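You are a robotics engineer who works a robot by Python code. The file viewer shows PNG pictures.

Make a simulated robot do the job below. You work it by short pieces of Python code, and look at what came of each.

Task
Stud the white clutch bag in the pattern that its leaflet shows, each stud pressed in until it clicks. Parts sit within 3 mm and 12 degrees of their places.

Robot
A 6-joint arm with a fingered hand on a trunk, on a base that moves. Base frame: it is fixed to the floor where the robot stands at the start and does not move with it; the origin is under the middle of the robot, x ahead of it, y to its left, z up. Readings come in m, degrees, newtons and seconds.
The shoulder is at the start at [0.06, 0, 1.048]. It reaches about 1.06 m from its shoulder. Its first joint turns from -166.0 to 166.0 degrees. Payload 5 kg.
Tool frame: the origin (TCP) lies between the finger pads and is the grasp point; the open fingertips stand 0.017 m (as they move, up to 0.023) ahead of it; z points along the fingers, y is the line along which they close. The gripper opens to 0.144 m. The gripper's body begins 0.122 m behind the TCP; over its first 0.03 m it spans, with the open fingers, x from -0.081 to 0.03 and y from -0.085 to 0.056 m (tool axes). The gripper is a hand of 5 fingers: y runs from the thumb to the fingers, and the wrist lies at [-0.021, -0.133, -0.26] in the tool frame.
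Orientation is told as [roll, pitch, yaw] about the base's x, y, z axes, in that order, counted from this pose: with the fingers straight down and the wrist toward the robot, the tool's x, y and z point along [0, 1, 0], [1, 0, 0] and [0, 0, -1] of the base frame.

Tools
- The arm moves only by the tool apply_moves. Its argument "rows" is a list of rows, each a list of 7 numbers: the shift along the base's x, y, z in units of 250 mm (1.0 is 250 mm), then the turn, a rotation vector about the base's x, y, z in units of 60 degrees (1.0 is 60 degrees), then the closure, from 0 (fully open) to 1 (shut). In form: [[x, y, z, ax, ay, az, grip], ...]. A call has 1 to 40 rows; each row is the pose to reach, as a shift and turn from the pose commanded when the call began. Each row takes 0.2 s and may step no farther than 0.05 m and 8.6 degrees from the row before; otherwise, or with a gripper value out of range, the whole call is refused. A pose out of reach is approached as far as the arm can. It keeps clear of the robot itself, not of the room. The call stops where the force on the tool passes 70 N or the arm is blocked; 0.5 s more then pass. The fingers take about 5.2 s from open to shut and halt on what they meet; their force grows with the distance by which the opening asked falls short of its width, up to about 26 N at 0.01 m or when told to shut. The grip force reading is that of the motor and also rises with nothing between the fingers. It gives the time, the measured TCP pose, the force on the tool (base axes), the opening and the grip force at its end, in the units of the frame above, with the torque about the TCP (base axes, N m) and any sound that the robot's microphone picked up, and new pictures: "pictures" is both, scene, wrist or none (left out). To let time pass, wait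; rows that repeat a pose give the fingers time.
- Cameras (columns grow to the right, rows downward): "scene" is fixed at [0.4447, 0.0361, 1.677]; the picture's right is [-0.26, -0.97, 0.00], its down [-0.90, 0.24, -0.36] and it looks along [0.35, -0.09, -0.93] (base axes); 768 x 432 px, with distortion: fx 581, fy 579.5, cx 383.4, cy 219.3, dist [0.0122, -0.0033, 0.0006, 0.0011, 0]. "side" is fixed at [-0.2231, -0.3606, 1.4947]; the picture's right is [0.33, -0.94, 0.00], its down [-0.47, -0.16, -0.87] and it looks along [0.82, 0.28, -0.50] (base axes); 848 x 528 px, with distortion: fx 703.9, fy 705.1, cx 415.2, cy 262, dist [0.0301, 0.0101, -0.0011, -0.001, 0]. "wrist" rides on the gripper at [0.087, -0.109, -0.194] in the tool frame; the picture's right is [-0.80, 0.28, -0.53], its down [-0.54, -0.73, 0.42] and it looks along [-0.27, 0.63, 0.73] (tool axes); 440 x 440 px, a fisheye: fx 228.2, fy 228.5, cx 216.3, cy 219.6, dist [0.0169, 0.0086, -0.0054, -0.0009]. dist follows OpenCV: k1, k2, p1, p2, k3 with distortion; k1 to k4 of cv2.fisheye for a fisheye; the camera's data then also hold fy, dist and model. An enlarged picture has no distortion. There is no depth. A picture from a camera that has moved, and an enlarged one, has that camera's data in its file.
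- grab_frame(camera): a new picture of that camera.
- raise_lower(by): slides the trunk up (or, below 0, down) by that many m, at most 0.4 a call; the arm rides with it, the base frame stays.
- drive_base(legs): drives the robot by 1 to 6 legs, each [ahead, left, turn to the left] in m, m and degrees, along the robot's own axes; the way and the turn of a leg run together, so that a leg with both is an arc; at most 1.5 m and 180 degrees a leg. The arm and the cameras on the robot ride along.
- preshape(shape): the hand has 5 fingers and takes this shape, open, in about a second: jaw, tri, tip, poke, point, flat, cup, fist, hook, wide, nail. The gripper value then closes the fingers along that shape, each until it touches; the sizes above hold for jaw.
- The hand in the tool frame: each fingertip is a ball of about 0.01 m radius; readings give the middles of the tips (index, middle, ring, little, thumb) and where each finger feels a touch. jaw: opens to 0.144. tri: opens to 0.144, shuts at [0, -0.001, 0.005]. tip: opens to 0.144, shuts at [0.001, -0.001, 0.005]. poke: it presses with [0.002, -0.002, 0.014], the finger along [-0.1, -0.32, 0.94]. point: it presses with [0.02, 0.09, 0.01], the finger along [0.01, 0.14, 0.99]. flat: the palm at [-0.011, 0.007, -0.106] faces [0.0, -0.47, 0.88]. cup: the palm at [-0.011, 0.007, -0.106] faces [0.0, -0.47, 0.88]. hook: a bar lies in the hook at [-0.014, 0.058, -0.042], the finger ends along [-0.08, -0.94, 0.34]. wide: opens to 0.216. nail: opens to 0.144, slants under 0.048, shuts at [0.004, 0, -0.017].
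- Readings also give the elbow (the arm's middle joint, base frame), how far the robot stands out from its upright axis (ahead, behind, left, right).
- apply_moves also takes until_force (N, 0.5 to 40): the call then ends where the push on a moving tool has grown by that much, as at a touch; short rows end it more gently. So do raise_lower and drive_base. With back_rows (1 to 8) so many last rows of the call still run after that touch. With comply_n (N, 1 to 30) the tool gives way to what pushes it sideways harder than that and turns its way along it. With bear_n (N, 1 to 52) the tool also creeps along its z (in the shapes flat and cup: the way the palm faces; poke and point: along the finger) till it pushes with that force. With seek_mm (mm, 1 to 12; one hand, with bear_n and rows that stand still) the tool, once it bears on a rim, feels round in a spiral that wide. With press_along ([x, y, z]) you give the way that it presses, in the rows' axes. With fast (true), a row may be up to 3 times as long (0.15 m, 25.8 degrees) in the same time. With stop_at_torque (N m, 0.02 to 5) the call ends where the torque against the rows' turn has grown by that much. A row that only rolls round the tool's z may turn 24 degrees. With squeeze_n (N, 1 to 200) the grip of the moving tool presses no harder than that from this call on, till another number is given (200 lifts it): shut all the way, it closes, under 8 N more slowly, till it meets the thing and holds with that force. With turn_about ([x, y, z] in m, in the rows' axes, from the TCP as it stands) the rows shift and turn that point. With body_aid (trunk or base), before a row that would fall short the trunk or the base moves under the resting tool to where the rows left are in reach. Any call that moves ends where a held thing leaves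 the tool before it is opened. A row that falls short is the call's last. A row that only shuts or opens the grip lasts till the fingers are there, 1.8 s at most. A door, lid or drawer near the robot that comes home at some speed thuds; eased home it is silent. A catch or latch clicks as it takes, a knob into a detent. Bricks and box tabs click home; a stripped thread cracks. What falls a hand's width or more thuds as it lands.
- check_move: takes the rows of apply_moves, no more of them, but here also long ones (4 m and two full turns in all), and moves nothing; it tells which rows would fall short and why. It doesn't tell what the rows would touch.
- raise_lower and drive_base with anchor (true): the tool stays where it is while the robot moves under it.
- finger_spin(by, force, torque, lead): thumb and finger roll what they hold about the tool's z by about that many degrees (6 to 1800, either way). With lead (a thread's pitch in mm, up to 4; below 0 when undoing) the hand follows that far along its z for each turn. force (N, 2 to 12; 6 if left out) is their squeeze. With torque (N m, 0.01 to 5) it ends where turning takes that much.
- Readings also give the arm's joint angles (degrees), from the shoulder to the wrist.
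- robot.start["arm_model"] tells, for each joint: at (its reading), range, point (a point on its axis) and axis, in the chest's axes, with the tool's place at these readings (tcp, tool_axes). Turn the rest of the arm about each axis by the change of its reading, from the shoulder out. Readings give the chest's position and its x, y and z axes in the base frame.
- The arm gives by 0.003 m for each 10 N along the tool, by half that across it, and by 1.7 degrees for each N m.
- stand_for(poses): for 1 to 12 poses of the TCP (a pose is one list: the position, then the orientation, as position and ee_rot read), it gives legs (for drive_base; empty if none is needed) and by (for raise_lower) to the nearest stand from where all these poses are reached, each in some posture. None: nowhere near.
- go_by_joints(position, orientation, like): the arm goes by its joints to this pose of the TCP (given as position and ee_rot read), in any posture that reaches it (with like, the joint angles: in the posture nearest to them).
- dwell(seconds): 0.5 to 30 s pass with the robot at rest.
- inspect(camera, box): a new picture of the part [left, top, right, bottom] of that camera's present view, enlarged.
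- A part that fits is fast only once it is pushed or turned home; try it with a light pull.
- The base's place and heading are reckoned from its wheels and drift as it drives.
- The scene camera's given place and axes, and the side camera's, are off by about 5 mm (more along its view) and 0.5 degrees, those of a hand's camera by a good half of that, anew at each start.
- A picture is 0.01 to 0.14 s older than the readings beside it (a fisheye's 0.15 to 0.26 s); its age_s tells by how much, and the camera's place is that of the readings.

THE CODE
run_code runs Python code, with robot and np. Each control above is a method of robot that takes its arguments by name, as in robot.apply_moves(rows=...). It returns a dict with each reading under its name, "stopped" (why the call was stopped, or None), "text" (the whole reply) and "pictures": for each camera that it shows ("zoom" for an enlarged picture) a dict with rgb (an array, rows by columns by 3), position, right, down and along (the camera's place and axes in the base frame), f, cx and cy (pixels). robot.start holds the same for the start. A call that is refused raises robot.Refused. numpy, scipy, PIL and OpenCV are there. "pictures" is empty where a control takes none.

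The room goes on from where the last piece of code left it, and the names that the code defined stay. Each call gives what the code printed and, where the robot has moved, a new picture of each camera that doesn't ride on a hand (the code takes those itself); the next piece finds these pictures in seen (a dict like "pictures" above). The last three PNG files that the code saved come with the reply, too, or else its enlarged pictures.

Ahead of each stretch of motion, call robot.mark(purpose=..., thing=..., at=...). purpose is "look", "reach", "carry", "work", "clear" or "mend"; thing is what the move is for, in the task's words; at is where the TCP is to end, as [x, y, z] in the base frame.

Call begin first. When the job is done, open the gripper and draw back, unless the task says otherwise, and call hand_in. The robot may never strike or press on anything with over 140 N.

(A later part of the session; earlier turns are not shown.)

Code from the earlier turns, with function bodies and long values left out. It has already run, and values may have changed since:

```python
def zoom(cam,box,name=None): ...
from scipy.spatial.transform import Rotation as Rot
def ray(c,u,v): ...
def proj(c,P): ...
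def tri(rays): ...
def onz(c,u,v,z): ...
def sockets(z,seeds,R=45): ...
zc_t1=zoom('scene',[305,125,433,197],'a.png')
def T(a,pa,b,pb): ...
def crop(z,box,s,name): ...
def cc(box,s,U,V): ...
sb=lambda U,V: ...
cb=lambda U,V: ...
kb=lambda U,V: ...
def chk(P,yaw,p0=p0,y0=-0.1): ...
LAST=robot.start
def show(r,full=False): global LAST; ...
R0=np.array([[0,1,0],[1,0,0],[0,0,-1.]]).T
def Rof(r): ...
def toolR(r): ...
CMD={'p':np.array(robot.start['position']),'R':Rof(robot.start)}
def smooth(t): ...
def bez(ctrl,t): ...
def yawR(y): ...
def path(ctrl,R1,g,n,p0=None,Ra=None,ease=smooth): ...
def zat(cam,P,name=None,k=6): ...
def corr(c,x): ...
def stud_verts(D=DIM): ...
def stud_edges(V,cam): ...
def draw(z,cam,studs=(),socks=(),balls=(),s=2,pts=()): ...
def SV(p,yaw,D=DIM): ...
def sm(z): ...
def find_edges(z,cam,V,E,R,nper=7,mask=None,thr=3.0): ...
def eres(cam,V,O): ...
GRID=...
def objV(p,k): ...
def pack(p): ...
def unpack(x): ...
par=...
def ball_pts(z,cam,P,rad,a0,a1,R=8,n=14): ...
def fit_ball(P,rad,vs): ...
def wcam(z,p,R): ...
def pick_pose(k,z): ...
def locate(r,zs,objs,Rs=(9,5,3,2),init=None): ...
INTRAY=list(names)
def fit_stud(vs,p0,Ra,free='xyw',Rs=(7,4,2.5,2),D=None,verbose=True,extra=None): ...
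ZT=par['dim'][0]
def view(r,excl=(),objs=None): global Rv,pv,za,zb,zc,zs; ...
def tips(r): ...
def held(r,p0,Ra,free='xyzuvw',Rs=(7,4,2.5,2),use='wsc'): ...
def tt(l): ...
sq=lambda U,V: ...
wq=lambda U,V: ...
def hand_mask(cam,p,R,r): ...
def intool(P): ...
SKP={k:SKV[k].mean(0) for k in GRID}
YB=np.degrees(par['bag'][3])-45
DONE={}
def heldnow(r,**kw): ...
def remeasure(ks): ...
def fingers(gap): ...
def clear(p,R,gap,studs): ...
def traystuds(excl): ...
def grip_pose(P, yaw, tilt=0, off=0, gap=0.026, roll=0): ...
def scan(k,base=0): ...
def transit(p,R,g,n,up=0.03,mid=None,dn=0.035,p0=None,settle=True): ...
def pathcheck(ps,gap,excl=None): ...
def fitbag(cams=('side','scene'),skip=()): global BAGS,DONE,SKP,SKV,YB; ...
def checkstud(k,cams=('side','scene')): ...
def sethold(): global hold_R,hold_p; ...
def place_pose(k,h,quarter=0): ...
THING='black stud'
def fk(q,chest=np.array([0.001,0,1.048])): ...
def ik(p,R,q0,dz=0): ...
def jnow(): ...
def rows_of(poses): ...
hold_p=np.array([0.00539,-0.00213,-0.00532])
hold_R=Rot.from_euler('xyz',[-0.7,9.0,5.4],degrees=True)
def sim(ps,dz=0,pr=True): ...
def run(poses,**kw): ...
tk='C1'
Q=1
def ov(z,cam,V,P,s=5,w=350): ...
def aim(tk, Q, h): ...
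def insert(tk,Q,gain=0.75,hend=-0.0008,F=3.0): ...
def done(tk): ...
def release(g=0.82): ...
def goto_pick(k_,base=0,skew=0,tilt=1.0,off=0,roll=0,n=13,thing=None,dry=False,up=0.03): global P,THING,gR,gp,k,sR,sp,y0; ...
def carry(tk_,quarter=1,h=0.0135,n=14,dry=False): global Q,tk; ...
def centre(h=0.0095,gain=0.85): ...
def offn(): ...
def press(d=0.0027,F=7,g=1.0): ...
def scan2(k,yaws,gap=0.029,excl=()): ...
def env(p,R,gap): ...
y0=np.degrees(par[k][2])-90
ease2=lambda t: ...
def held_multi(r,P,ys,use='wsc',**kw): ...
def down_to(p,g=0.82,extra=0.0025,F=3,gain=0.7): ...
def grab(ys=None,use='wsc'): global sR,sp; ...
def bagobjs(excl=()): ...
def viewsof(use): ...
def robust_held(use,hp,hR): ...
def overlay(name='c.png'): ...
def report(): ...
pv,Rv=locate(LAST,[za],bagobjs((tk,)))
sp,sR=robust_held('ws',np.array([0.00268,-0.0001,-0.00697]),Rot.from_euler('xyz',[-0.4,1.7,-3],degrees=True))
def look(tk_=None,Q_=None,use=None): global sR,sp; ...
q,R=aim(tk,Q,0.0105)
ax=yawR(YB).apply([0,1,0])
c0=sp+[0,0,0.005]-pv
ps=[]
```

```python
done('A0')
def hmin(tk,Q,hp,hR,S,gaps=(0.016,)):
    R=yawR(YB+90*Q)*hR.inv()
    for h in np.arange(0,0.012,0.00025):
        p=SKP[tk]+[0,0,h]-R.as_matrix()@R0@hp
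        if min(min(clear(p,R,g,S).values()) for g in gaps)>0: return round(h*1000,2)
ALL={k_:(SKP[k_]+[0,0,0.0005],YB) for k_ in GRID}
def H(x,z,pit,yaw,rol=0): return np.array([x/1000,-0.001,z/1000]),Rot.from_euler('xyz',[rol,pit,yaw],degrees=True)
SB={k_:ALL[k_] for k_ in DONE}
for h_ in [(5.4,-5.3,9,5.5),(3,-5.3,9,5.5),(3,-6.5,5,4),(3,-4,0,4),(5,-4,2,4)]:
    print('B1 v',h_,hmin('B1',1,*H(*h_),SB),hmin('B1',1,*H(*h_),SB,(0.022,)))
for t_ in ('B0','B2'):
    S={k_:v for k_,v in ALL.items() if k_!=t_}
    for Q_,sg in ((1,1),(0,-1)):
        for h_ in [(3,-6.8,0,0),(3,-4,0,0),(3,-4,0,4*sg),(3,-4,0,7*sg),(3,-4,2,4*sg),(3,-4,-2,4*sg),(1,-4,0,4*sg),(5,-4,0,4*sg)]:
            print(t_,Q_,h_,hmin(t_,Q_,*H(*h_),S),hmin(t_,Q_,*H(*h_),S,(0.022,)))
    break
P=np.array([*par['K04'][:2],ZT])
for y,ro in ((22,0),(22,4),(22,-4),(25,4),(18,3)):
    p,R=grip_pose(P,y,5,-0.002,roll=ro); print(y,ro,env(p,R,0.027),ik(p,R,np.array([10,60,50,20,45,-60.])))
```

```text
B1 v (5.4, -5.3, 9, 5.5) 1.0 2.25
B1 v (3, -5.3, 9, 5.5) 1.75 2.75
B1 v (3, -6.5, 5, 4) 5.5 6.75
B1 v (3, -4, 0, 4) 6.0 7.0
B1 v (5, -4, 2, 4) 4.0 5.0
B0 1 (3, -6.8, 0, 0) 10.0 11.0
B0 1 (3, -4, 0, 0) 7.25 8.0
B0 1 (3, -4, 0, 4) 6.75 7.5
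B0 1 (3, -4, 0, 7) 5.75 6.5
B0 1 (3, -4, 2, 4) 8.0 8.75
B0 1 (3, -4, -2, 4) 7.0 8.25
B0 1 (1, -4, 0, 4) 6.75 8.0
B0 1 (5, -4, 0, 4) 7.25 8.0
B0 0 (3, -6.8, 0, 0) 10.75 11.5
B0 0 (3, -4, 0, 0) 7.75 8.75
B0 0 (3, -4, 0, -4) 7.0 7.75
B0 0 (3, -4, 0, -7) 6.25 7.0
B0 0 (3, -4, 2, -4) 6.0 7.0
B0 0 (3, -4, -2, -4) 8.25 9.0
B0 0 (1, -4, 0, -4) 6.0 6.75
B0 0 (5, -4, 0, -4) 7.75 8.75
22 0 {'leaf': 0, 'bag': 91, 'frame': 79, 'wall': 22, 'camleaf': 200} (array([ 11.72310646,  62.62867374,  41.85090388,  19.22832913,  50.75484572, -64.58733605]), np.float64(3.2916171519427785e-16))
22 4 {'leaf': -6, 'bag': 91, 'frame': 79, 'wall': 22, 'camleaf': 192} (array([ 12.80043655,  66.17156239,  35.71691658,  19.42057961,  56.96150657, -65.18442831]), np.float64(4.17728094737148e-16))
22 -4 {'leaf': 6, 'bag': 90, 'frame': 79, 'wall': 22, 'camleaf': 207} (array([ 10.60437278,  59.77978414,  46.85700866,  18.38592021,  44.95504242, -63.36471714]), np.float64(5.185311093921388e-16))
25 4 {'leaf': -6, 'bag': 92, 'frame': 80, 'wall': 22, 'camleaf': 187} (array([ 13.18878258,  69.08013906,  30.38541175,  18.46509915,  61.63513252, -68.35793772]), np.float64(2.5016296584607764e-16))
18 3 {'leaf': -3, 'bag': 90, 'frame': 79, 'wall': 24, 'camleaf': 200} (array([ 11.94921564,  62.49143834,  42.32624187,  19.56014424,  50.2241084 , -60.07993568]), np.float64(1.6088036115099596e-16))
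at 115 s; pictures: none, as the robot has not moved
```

```python
def grip_pose(P,yaw,tilt=0,off=0,gap=0.026,roll=0):
    R=yawR(yaw)*Rot.from_euler('y',-tilt,degrees=True)*Rot.from_euler('x',roll,degrees=True); Rt=R.as_matrix()@R0
    c=Rt@np.array([0.003-off,-0.0011,-0.0145])
    low=min((Rt@np.array([0.003,0.015,-0.0068]))[2],(Rt@np.array([0.003,-0.018,-0.0072]))[2])
    return np.array([P[0]-c[0],P[1]-c[1],P[2]-low]),R
def release(g=0.82,up=0.0015):
    robot.mark(purpose='clear',thing=THING,at=[float(x) for x in CMD['p']+[0,0,up]])
    return run([(CMD['p']+[0,0,up*f],CMD['R'],g) for f in (0.3,0.6,0.8,1.0)])
release()
r=goto_pick('K04',skew=-11,tilt=5,off=-0.002,roll=-3.5,n=11)
```

```text
time_s: 117.3 | position: [0.7177, -0.1239, 0.8052] | ee_rot: [1.0, 6.4, -8.9] | force: [-0.2, -0.8, 0.6] | ft_torque: [0.03, -0.02, 0.01] | finger_gap: 0.027 | grasp_force: 0.1 | fingertips: [[0.0033, 0.0238, -0.0151], [-0.0115, -0.005, -0.0668], [-0.0347, -0.0098, -0.079], [-0.052, -0.012, -0.0884], [0.0026, -0.0246, -0.0182]] | touch: [[0.0078, 0.0185, -0.0047], -, -, -, -] | joints allow a turn about the tool's z of: [0.0, -100.0]
grip clearance {}
clear [0, 6, 15, 22, 32, 47, 60, 59, 39, 25, 13, 6, 5, 5] step 0.045
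[ 11.  25.  46.  -3.  34. -64.   0. 235.] [ 14.  60.  94.  18.  49. -17.   0. 361.]
time_s: 120.3 | position: [0.9203, -0.0734, 0.7743] | ee_rot: [-3.5, -4.9, 22.3] | force: [-0.5, -0.4, -0.4] | ft_torque: [0.03, 0.03, 0.0] | finger_gap: 0.0262 | grasp_force: 0.0 | fingertips: [[0.0027, 0.0224, -0.0148], [-0.0115, -0.005, -0.0668], [-0.0347, -0.0098, -0.079], [-0.052, -0.012, -0.0884], [0.0033, -0.0242, -0.0178]] | joints allow a turn about the tool's z of: [20.0, -10.0]
seen TCP [ 0.9201 -0.0729  0.7738] [-3.21 -4.93 22.44] n 54 med 0.09 | minus cmd [-0.69 -0.05 -0.28] minus read [-0.21  0.45 -0.5 ]
stud [ 0.9169 -0.068   0.7745] [ 0.   0.  33.5] n [85, 24, 65] med 0.13 inl 164
 in tool [ 5.69 -0.98 -1.1 ] [ 4.1  4.2 11.3]
want-seen [ 1.2  0.3 -4.7]
at 120 s; pictures: scene, side, a.png, b.png
```

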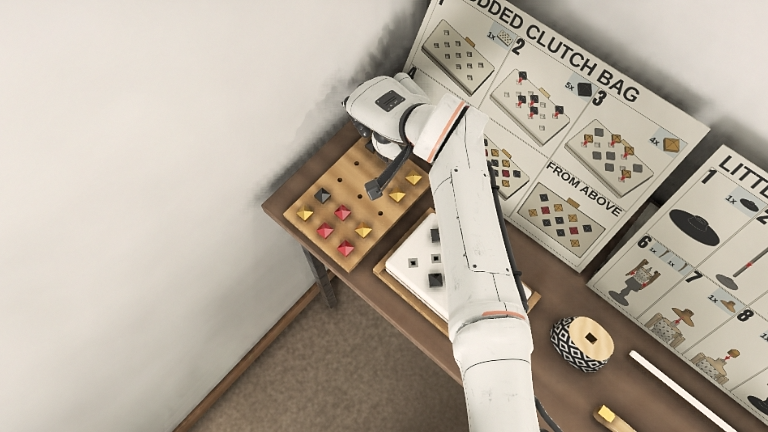

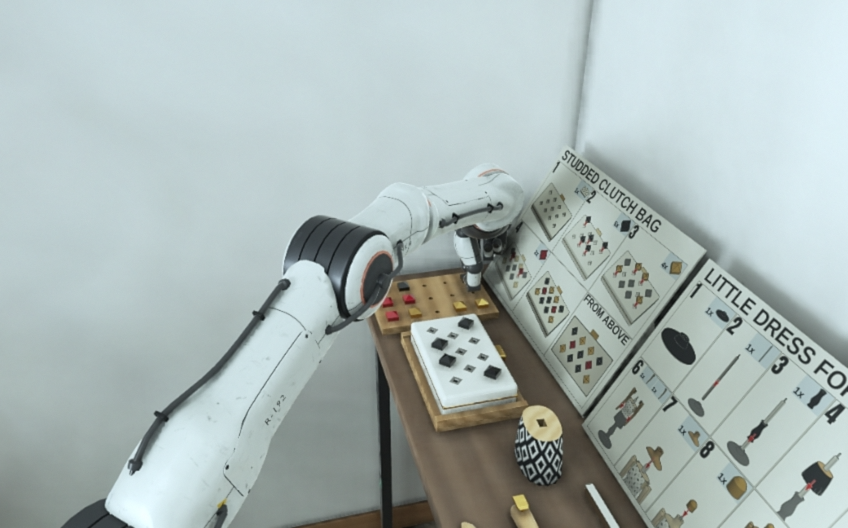

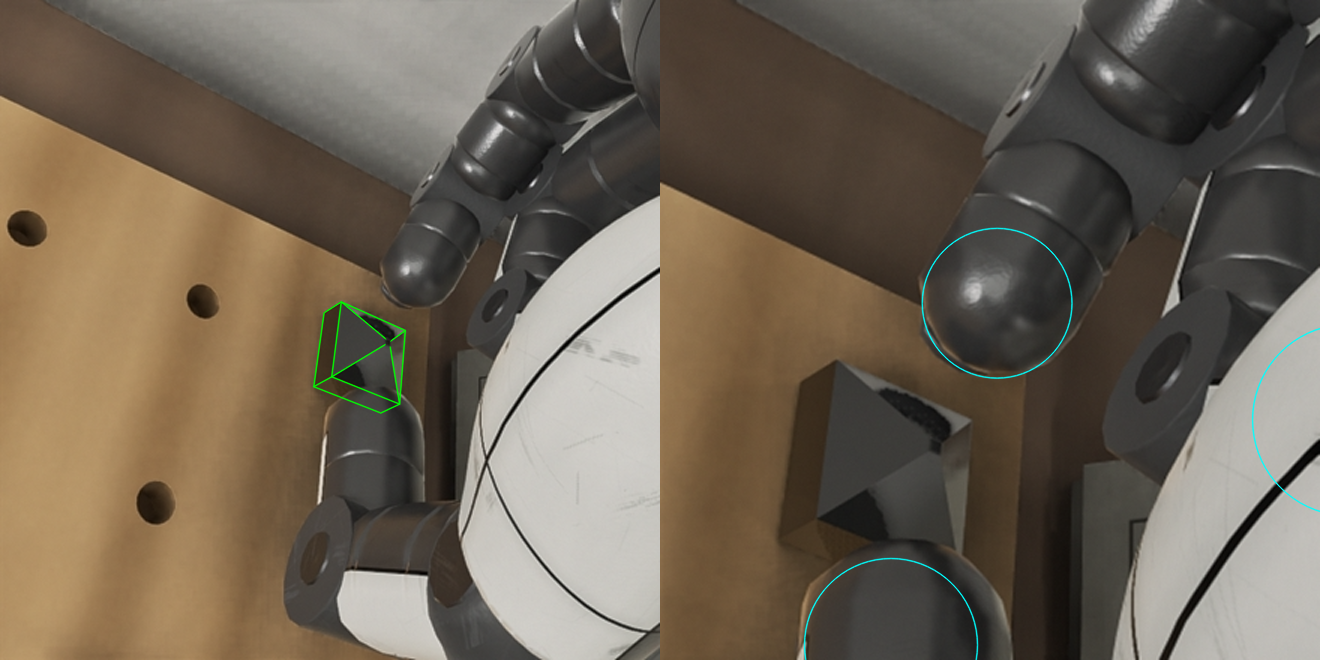

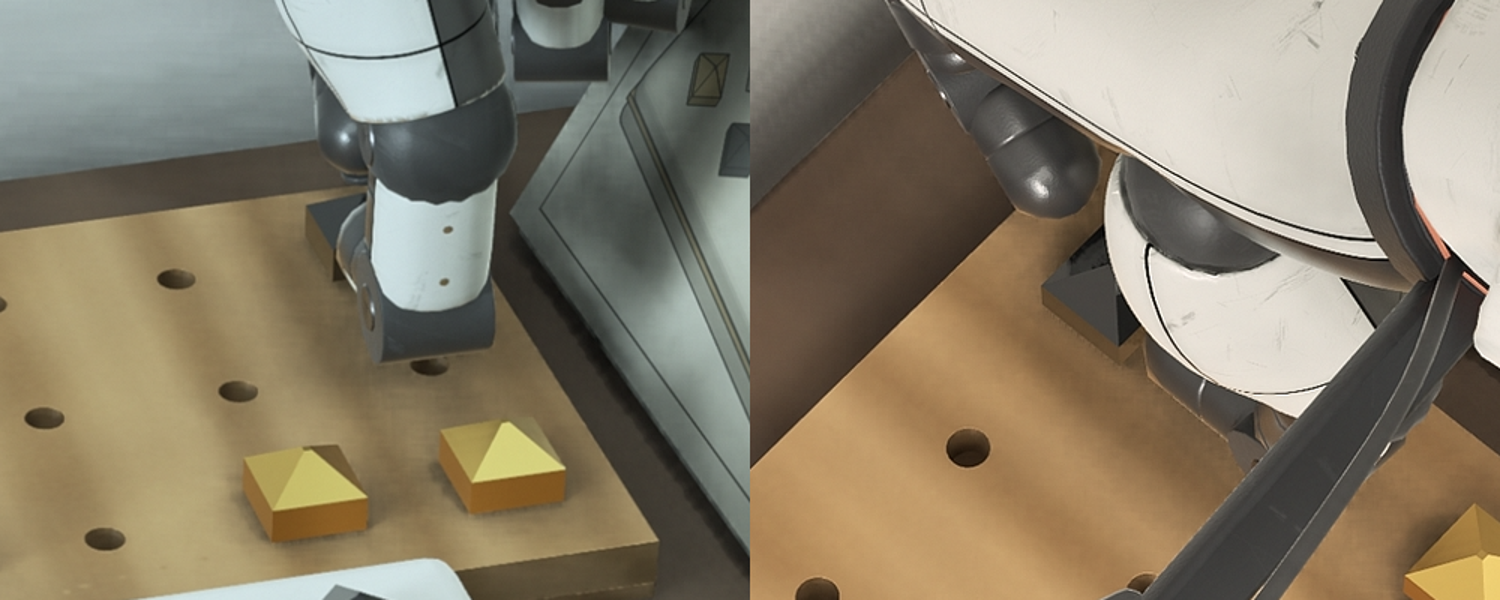

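```python
o00=np.array([*par['G00'][:2],ZT]); cv=(np.array([*par['G24'][:2],ZT])-np.array([*par['R20'][:2],ZT]))/4; rv=(np.array([*par['R20'][:2],ZT])-o00)/2
HOLE={f'{i}{j}':o00+i*rv+j*cv for i in range(3) for j in range(5)}
c_=corr(zc_t1,par['scene']); pts_=ball_pts(zc_t1,c_,HOLE['13'],0.0038,0,180,R=4,n=2); HR=np.linalg.norm(onz(c_,*pts_[0],ZT)-onz(c_,*pts_[1],ZT))/2; print('hole r',HR)
def holeV(c):
    V=[]
    for a in np.arange(8)*np.pi/4:
        d=np.array([np.cos(a),np.sin(a),0]); t=np.array([-d[1],d[0],0]); V+=[c+(HR-0.00015)*d-0.0018*t,c+(HR-0.00015)*d+0.0018*t]
    return np.array(V)
_se=stud_edges
def stud_edges(V,cam): return [(2*i,2*i+1) for i in range(8)] if len(V)==16 else _se(V,cam)
def trayobjs(excl=()): return [objV(par,k_) for k_ in INTRAY if k_ not in excl]+[holeV(c) for h_,c in HOLE.items() if not any(k_[1:]==h_ for k_ in INTRAY)]
_view=view
def view(r,excl=(),objs=None): return _view(r,excl,objs or trayobjs(excl))
r=grab(ys=(y0,y0-4,y0-8))
fitbag(); checkstud('A0',('side',))
```

```text
hole r 0.004118782835160223
time_s: 122.2 | position: [0.9215, -0.0734, 0.7706] | ee_rot: [-3.5, -4.8, 22.3] | force: [0.6, -1.3, 2.1] | ft_torque: [-0.03, 0.05, -0.02] | finger_gap: 0.025 | grasp_force: 0.2 | fingertips: [[0.0027, 0.0224, -0.0148], [-0.0115, -0.005, -0.0668], [-0.0347, -0.0098, -0.079], [-0.052, -0.012, -0.0884], [0.0033, -0.0242, -0.0178]] | touch: [-, -, -, -, [0.0035, -0.0252, -0.0072]] | joints allow a turn about the tool's z of: [20.0, -10.0] | stopped in row 5: the force on the tool changed by as much as was asked; the commanded pose now lies on the row's line, as far along as the tool got
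time_s: 124.0 | position: [0.9214, -0.0742, 0.7687] | ee_rot: [-3.5, -4.9, 22.3] | force: [-1.2, 0.6, 2.7] | ft_torque: [0.07, 0.01, -0.04] | finger_gap: 0.0147 | grasp_force: 5.5 | fingertips: [[0.0041, 0.0155, -0.0163], [-0.0123, -0.005, -0.0803], [-0.0354, -0.0075, -0.0899], [-0.0519, -0.0088, -0.0981], [0.0036, -0.0191, -0.0193]] | touch: [[0.0017, 0.0093, -0.0109], -, -, -, [0.0047, -0.0121, -0.0142]] | joints allow a turn about the tool's z of: [20.0, -10.0]
seen TCP [ 0.9216 -0.0733  0.7688] [-3.66 -4.78 22.32] n 48 med 0.11 | minus cmd [0.18 0.91 0.08] minus read [0.18 0.91 0.08]
stud [ 0.9157 -0.0676  0.7759] [-0.2  0.8 30.4] n [66, 20, 57] med 0.22 inl 113
 in tool [ 7.   -2.68 -7.84] [4.1 5.1 8.5]
bag moved [ 0.97 -0.48] -0.12 n 453 med 0.11
A0 off mm [0.  0.  0.5] [0.  0.  1.8] 71
at 124 s; pictures: scene, side, a.png, b.png
```

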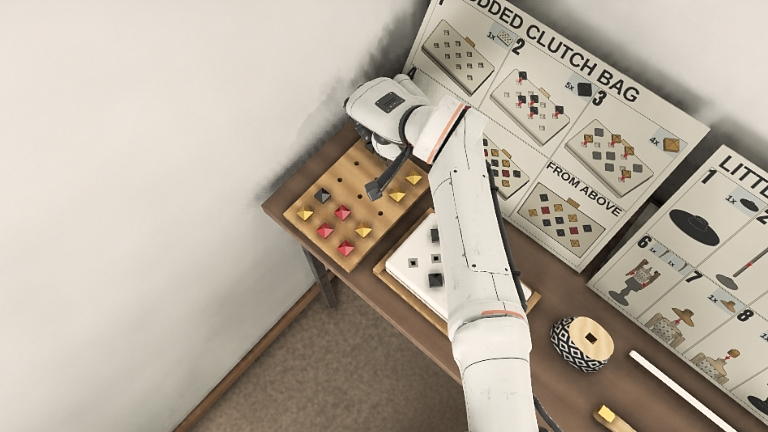

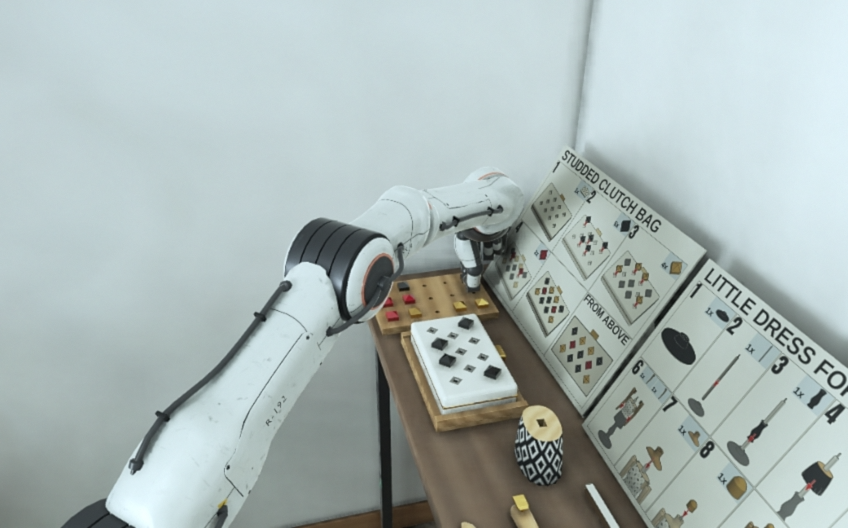

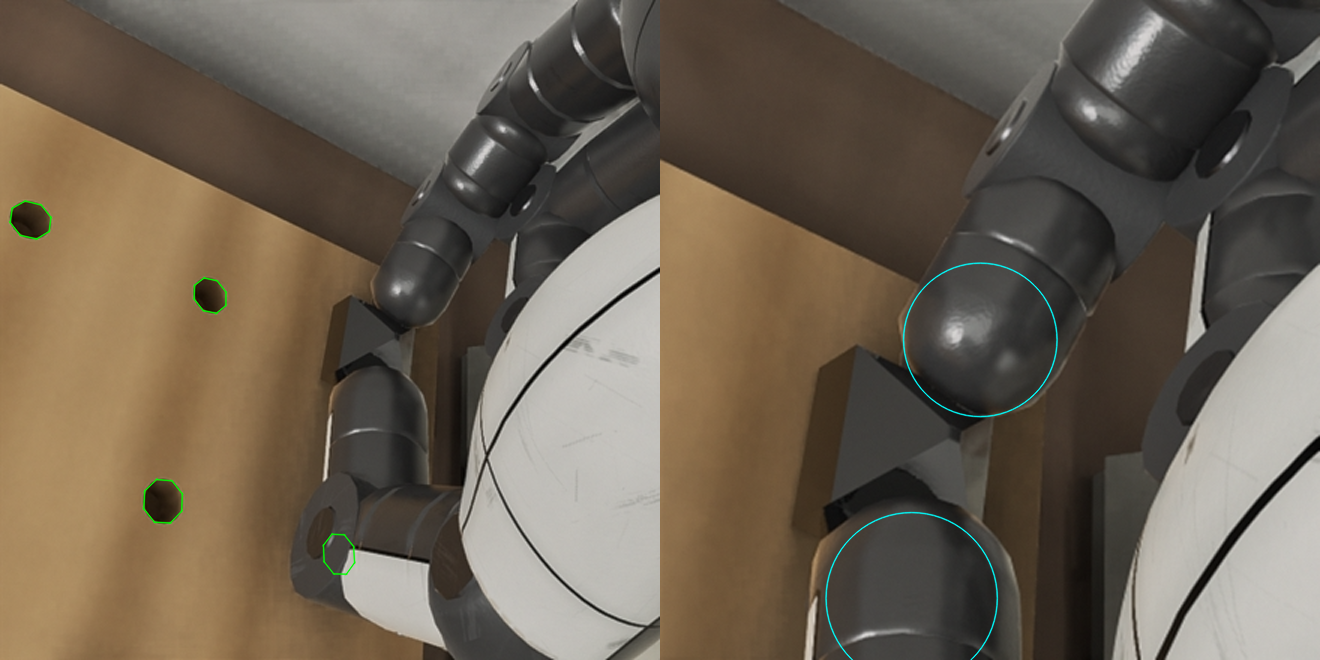

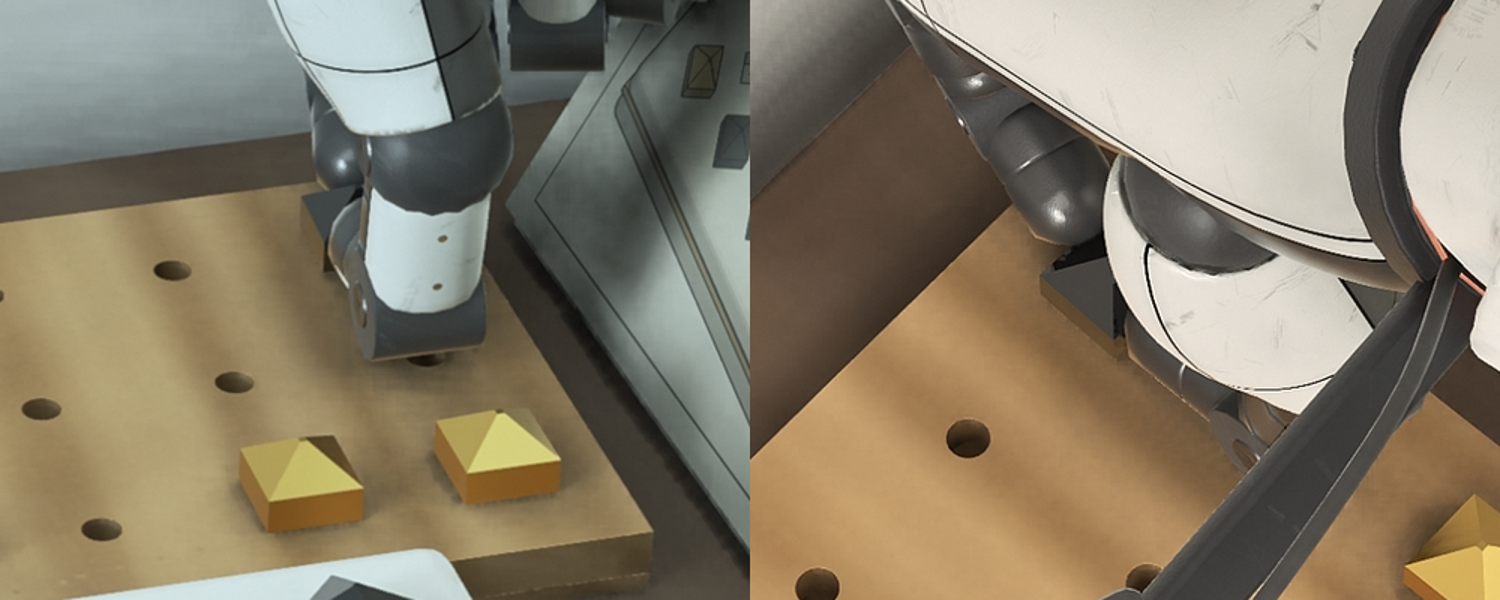

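```python
sp,sR=held(r,np.array([*sp[:2],ZT]),yawR(30.4),'xyw'); sethold()
hold_p=hold_p+[0,0,0.001]; hold_R=Rot.from_euler('xyz',[2.5,8.0,6.5],degrees=True)
r=carry('B1',1,h=0.0145,n=14)
print('hmin',hmin(tk,Q,hold_p,hold_R,{k_:(SKP[k_]+[0,0,0.0005],YB) for k_ in DONE}))
```

```text
stud [ 0.917  -0.0678  0.7745] [ 0.   0.  30.7] n [62, 20, 53] med 0.42 inl 73
 in tool [ 6.44 -1.64 -6.29] [4.3 4.2 8.6]
clear [20, 22, 26, 33, 40, 48, 57, 53, 46, 37, 39, 36, 26, 20, 16, 14, 13, 13, 13] step 0.045
[  11.   36.   45.   18.   46. -145.    0.  222.] [ 28.  60.  79.  26.  93. -64.   0. 254.]
shank over set studs [27]
time_s: 128.0 | position: [0.654, -0.133, 0.8207] | ee_rot: [-1.8, -8.2, 72.2] | force: [0.1, -0.5, 0.1] | ft_torque: [-0.04, 0.0, -0.01] | finger_gap: 0.0138 | grasp_force: 5.0 | fingertips: [[0.0041, 0.0155, -0.0163], [-0.0121, -0.0043, -0.0807], [-0.0354, -0.0069, -0.0914], [-0.0519, -0.0088, -0.0981], [0.0028, -0.0196, -0.0179]] | touch: [[-0.002, 0.0087, -0.0079], -, -, -, [-0.002, -0.0111, -0.0079]] | joints allow a turn about the tool's z of: [80.0, -30.0]
seen TCP [ 0.6543 -0.135   0.8199] [-1.93 -8.36 72.3 ] n 302 med 0.27 | minus cmd [-0.61 -0.96 -1.36] minus read [ 0.31 -1.97 -0.81]
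stud [ 0.6477 -0.1354  0.8219] [-11.8  -3.1  75.8] n [70, 73, 48] med 0.37 inl 138
 in tool [ 6.05 -2.09 -2.56] [-9.4  5.1  3.7]
stud [ 0.6479 -0.1354  0.8221] [-12.8  -3.   75.6] n [73, 48] med 0.21 inl 115
 in tool [ 5.92 -2.05 -2.78] [-10.4   5.3   3.4]
OFF [ 0.09 -1.85 11.73] shank tip [ 1.68 -1.89  4.92] [-12.8  -3.   -2.9]
hmin 1.5
at 128 s; pictures: scene, side, a.png, b.png, c.png
```

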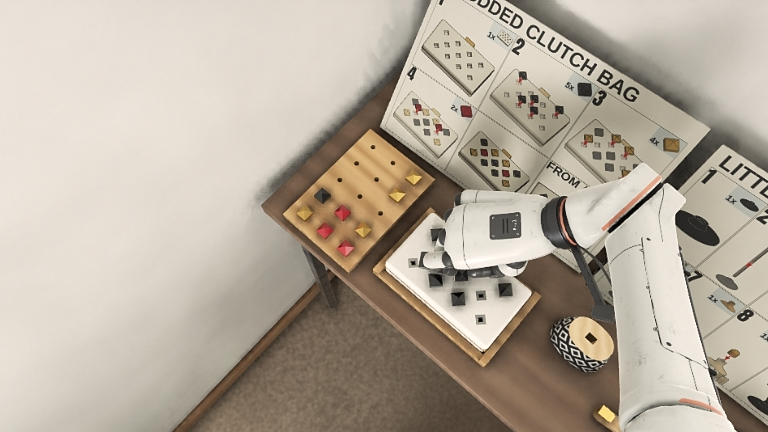

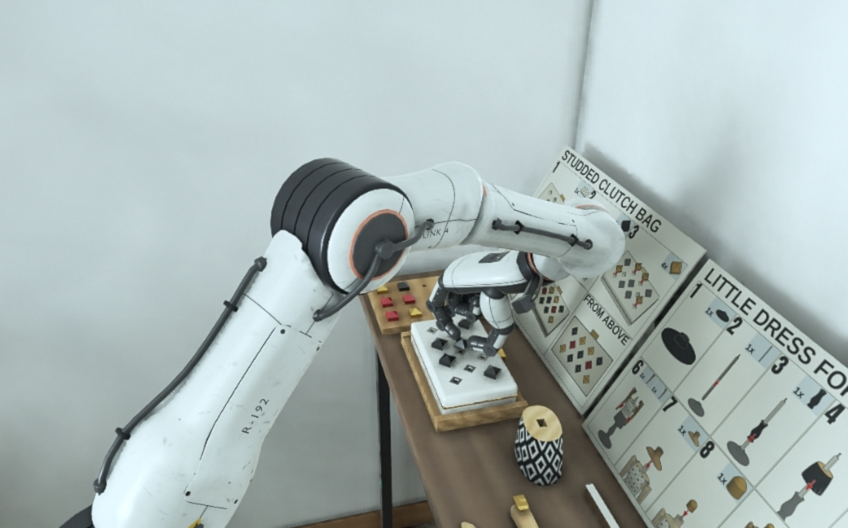

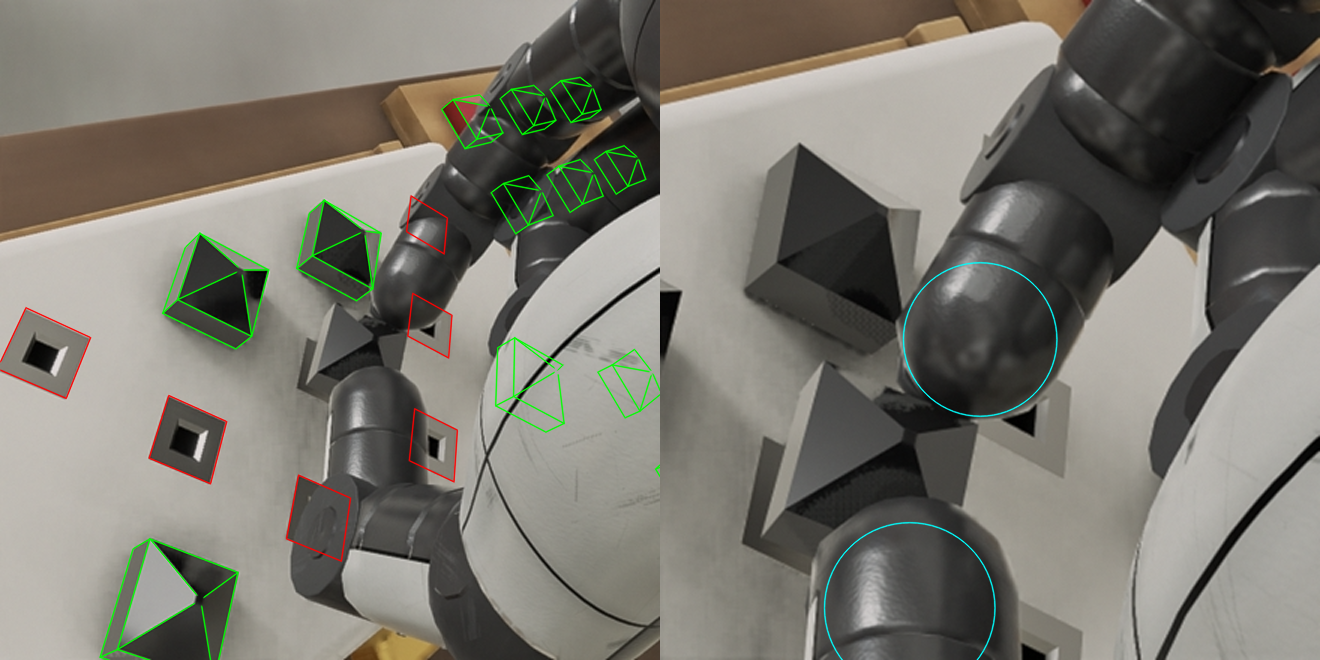

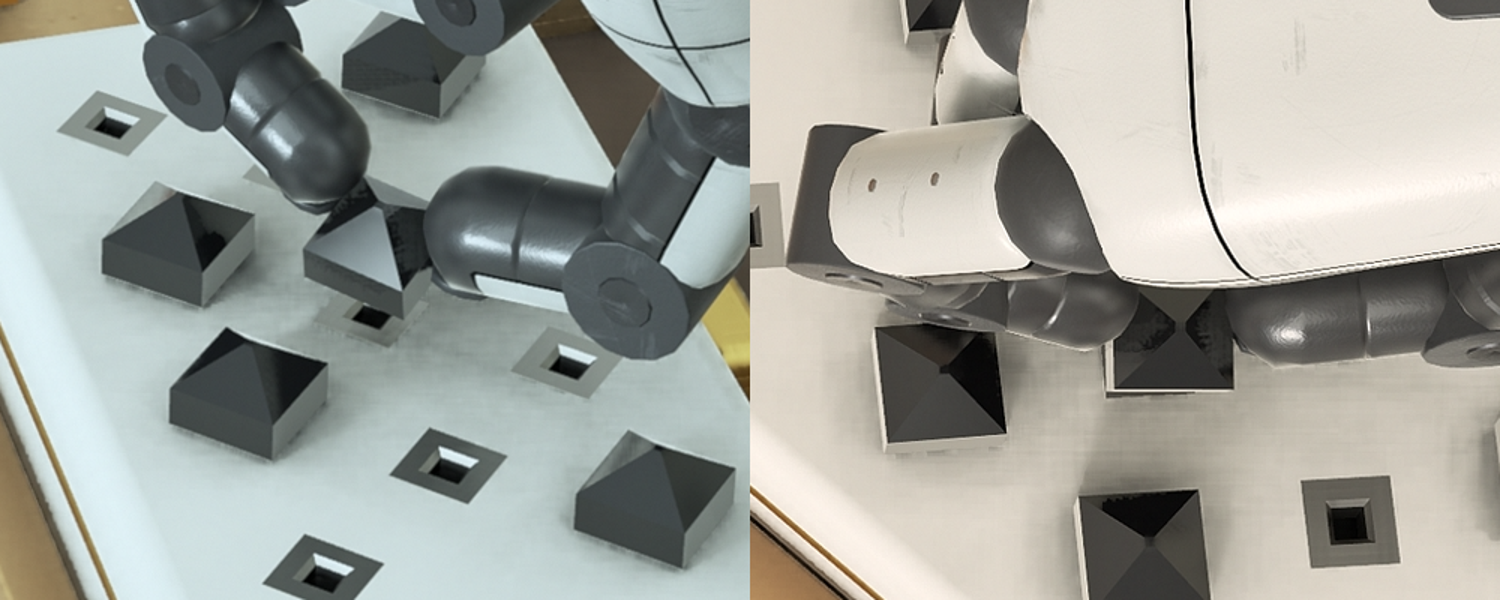

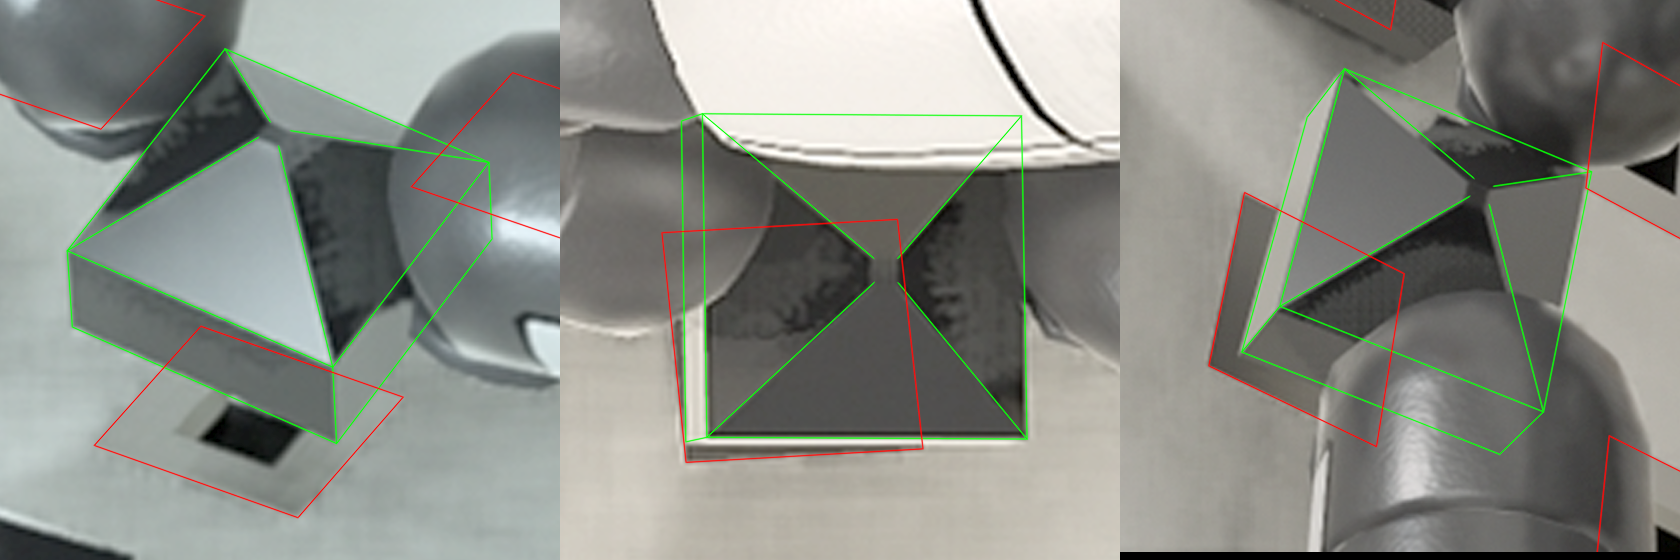

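```python
q,R=aim(tk,Q,0.0102); print(env(q-[0,0,0.009],R,0.02),R.as_euler('xyz',degrees=True))
ps=path([q],R,1.0,6); ps+= [ps[-1]]*2
o=sim(ps,pr=False); print(o[-1].round())
assert o[:,6].max()<0.5 and abs(o[:,5]).max()<168
r=run(ps); look()
print('hmin',hmin(tk,Q,hold_p,hold_R,{k_:(SKP[k_]+[0,0,0.0005],YB) for k_ in DONE}))
```

```text
{'leaf': 99, 'bag': 3, 'frame': 31, 'wall': 255, 'camleaf': 185} [11.05590479 -4.40295973 74.04841971]
[  26.   48.   62.    4.  109. -139.    0.  189.]
time_s: 129.7 | position: [0.6547, -0.131, 0.8172] | ee_rot: [10.8, -4.3, 74.0] | force: [0.5, -0.6, -0.1] | mean force: [0.07, -0.22, -0.45] | ft_torque: [0.01, -0.03, 0.0] | finger_gap: 0.0138 | grasp_force: 4.5 | fingertips: [[0.0041, 0.0155, -0.0163], [-0.0121, -0.0043, -0.0807], [-0.0354, -0.0069, -0.0914], [-0.0519, -0.0088, -0.0981], [0.0028, -0.0196, -0.0179]] | touch: [[-0.0016, 0.0083, -0.0082], -, -, -, [-0.0016, -0.0106, -0.0084]] | joints allow a turn about the tool's z of: [220.0, -20.0]
seen TCP [ 0.654  -0.1319  0.8165] [11.01 -4.18 74.24] n 263 med 0.28 | minus cmd [-0.14 -0.1  -1.82] minus read [-0.74 -0.91 -0.71]
stud [ 0.6479 -0.1331  0.8203] [ 0.7  0.4 78.8] n [72, 70, 76] med 0.25 inl 169
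 in tool [ 6.15 -2.46 -2.92] [-10.    5.4   3.6]
stud [ 0.6481 -0.133   0.8206] [-0.4  0.2 78.7] n [70, 76] med 0.14 inl 137
 in tool [ 6.02 -2.37 -3.15] [-11.1   5.2   3.6]
OFF [ 0.36  0.53 10.14] shank tip [0.4  0.5  3.14] [-0.4  0.2  0.3]
hmin 2.0
at 130 s; pictures: scene, side, a.png, b.png, c.png
```

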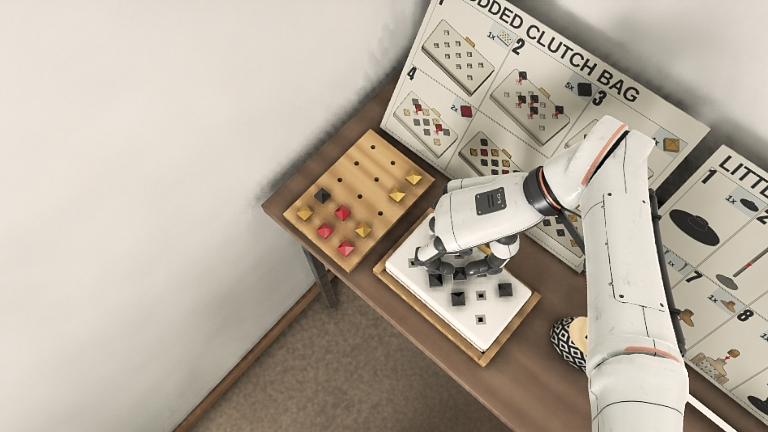

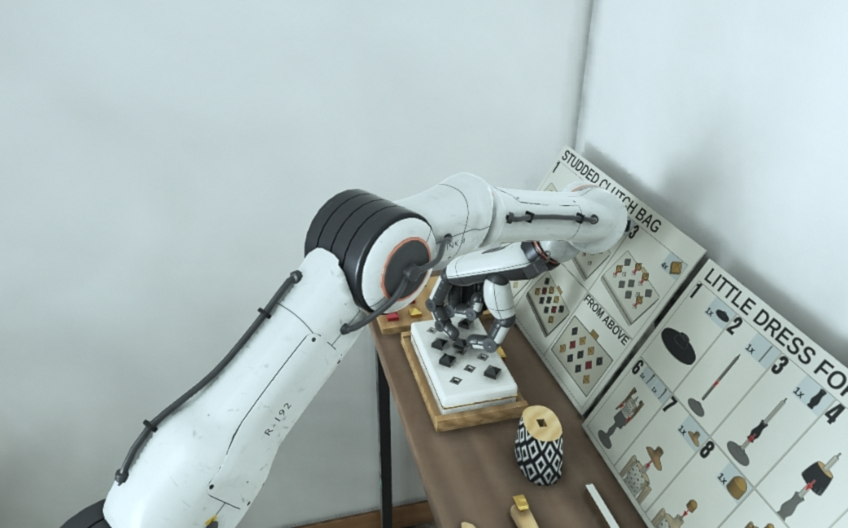

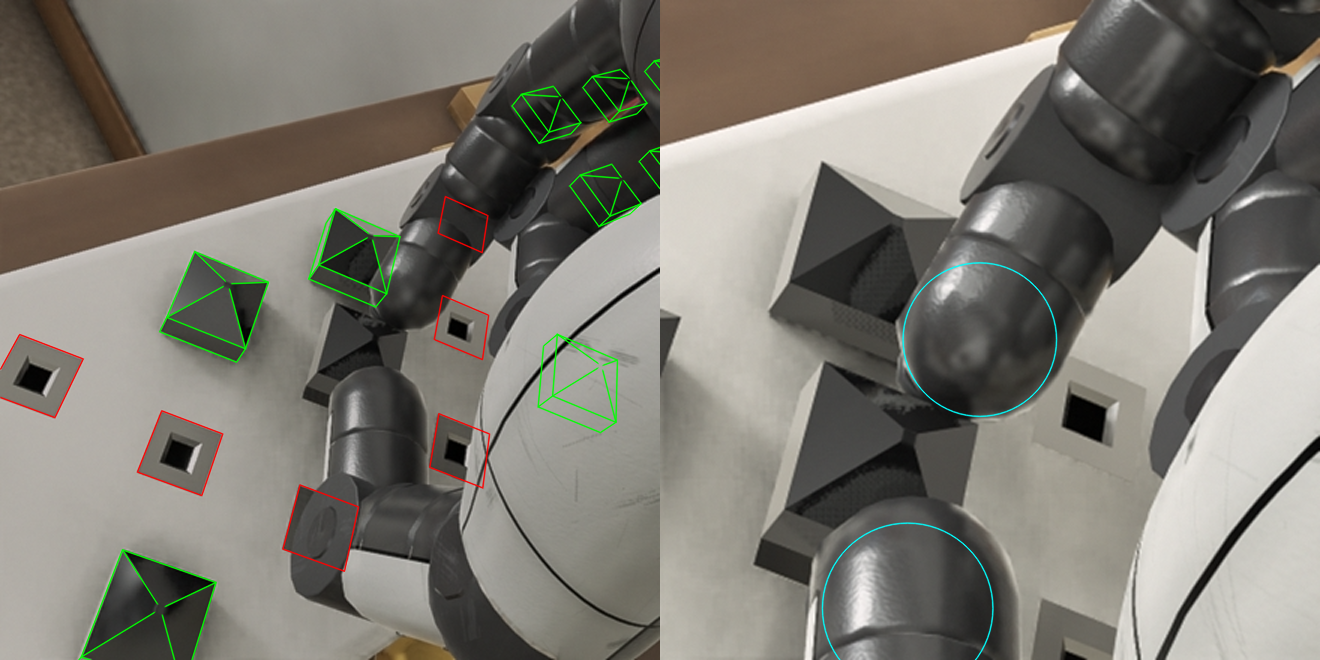

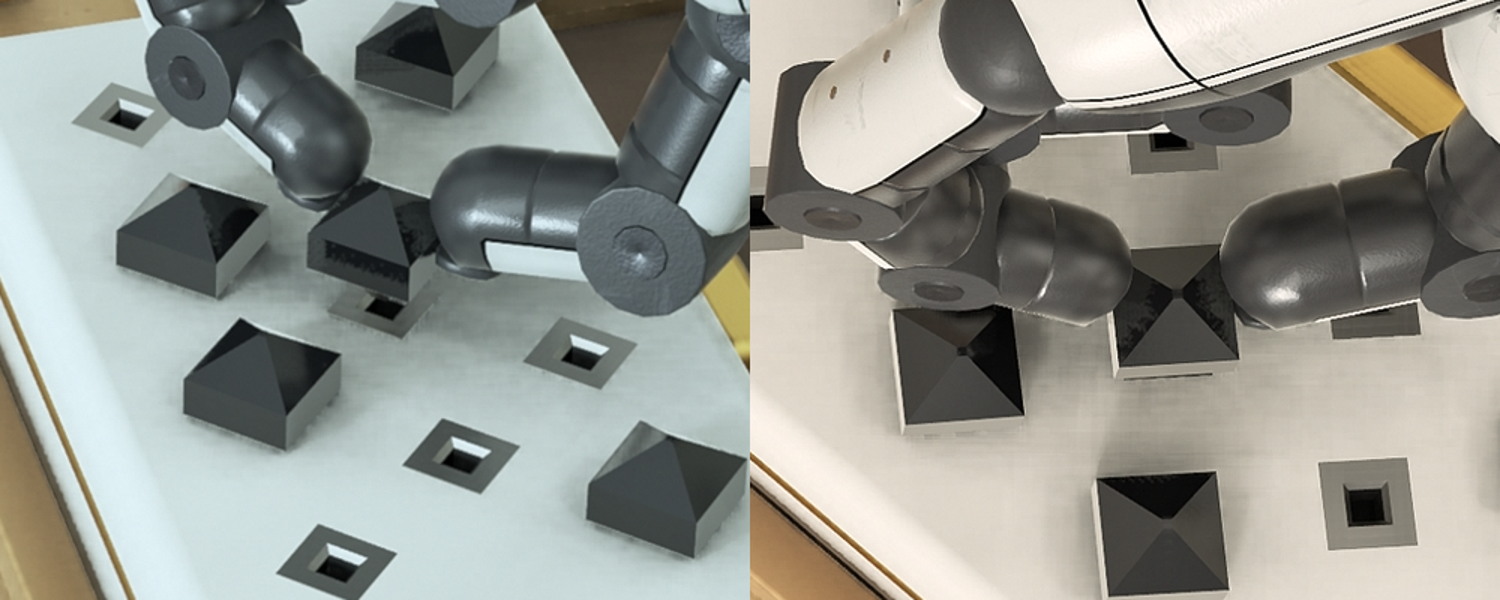

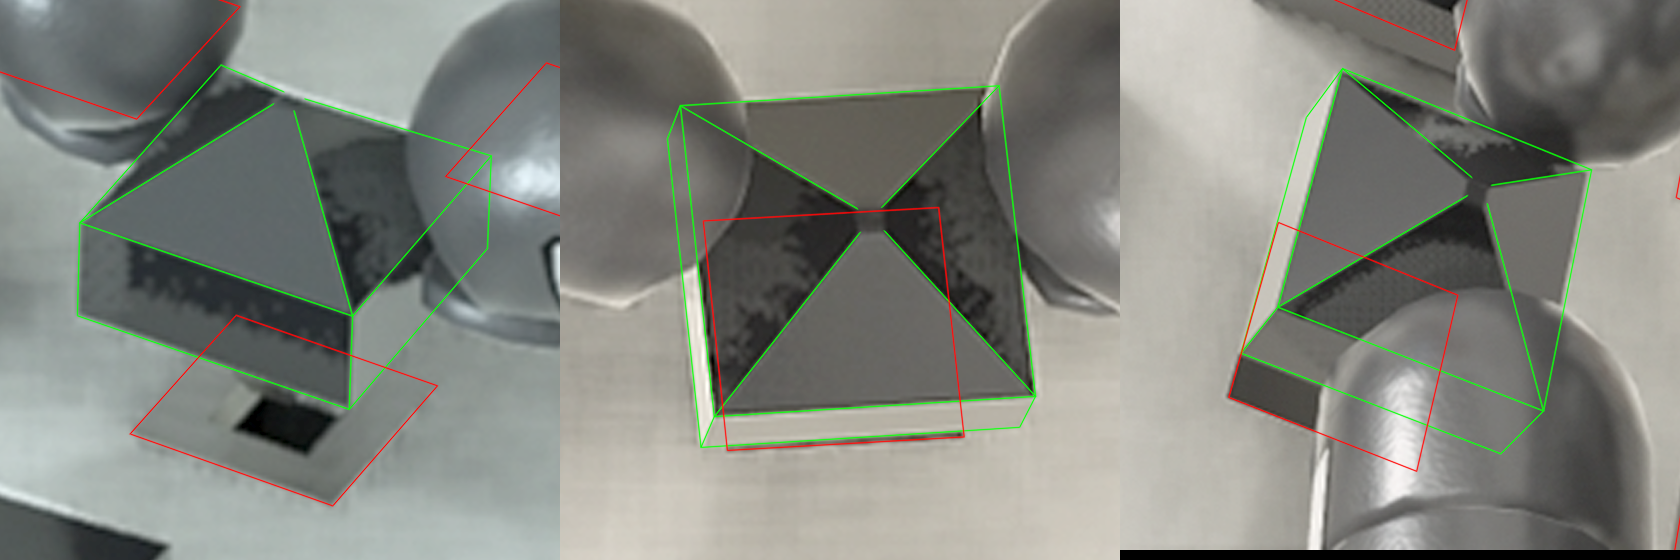

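```python
r=insert(tk,Q,gain=0.6,F=4.5); look()
```

```text
time_s: 131.5 | position: [0.654, -0.1324, 0.808] | ee_rot: [10.6, -4.3, 74.1] | force: [-0.1, -0.1, 3.6] | ft_torque: [-0.01, 0.04, 0.0] | finger_gap: 0.0138 | grasp_force: 4.7 | fingertips: [[0.0041, 0.0155, -0.0163], [-0.0121, -0.0043, -0.0807], [-0.0354, -0.0069, -0.0914], [-0.0519, -0.0088, -0.0981], [0.0028, -0.0196, -0.0179]] | touch: [[-0.0008, 0.0093, -0.0089], -, -, -, [-0.0007, -0.0103, -0.0087]] | joints allow a turn about the tool's z of: [220.0, -20.0] | heard: snap
seen TCP [ 0.6539 -0.1322  0.8067] [11.04 -4.61 74.25] n 276 med 0.34 | minus cmd [ 0.   -0.06 -0.46] minus read [-0.11  0.21 -1.29]
stud [ 0.6477 -0.1335  0.8111] [ 1.9 -1.1 79.3] n [72, 70, 75] med 0.37 inl 177
 in tool [ 6.42 -2.59 -3.44] [-8.8  4.4  4.3]
stud [ 0.6477 -0.1336  0.8114] [ 0.4 -0.1 79.2] n [70, 75] med 0.11 inl 124
 in tool [ 6.43 -2.67 -3.8 ] [-10.2   5.4   4. ]
OFF [-0.08 -0.04  1.03] shank tip [-0.12 -0.02 -5.97] [ 0.4 -0.1  0.8]
at 131 s; pictures: scene, side, a.png, b.png, c.png
```

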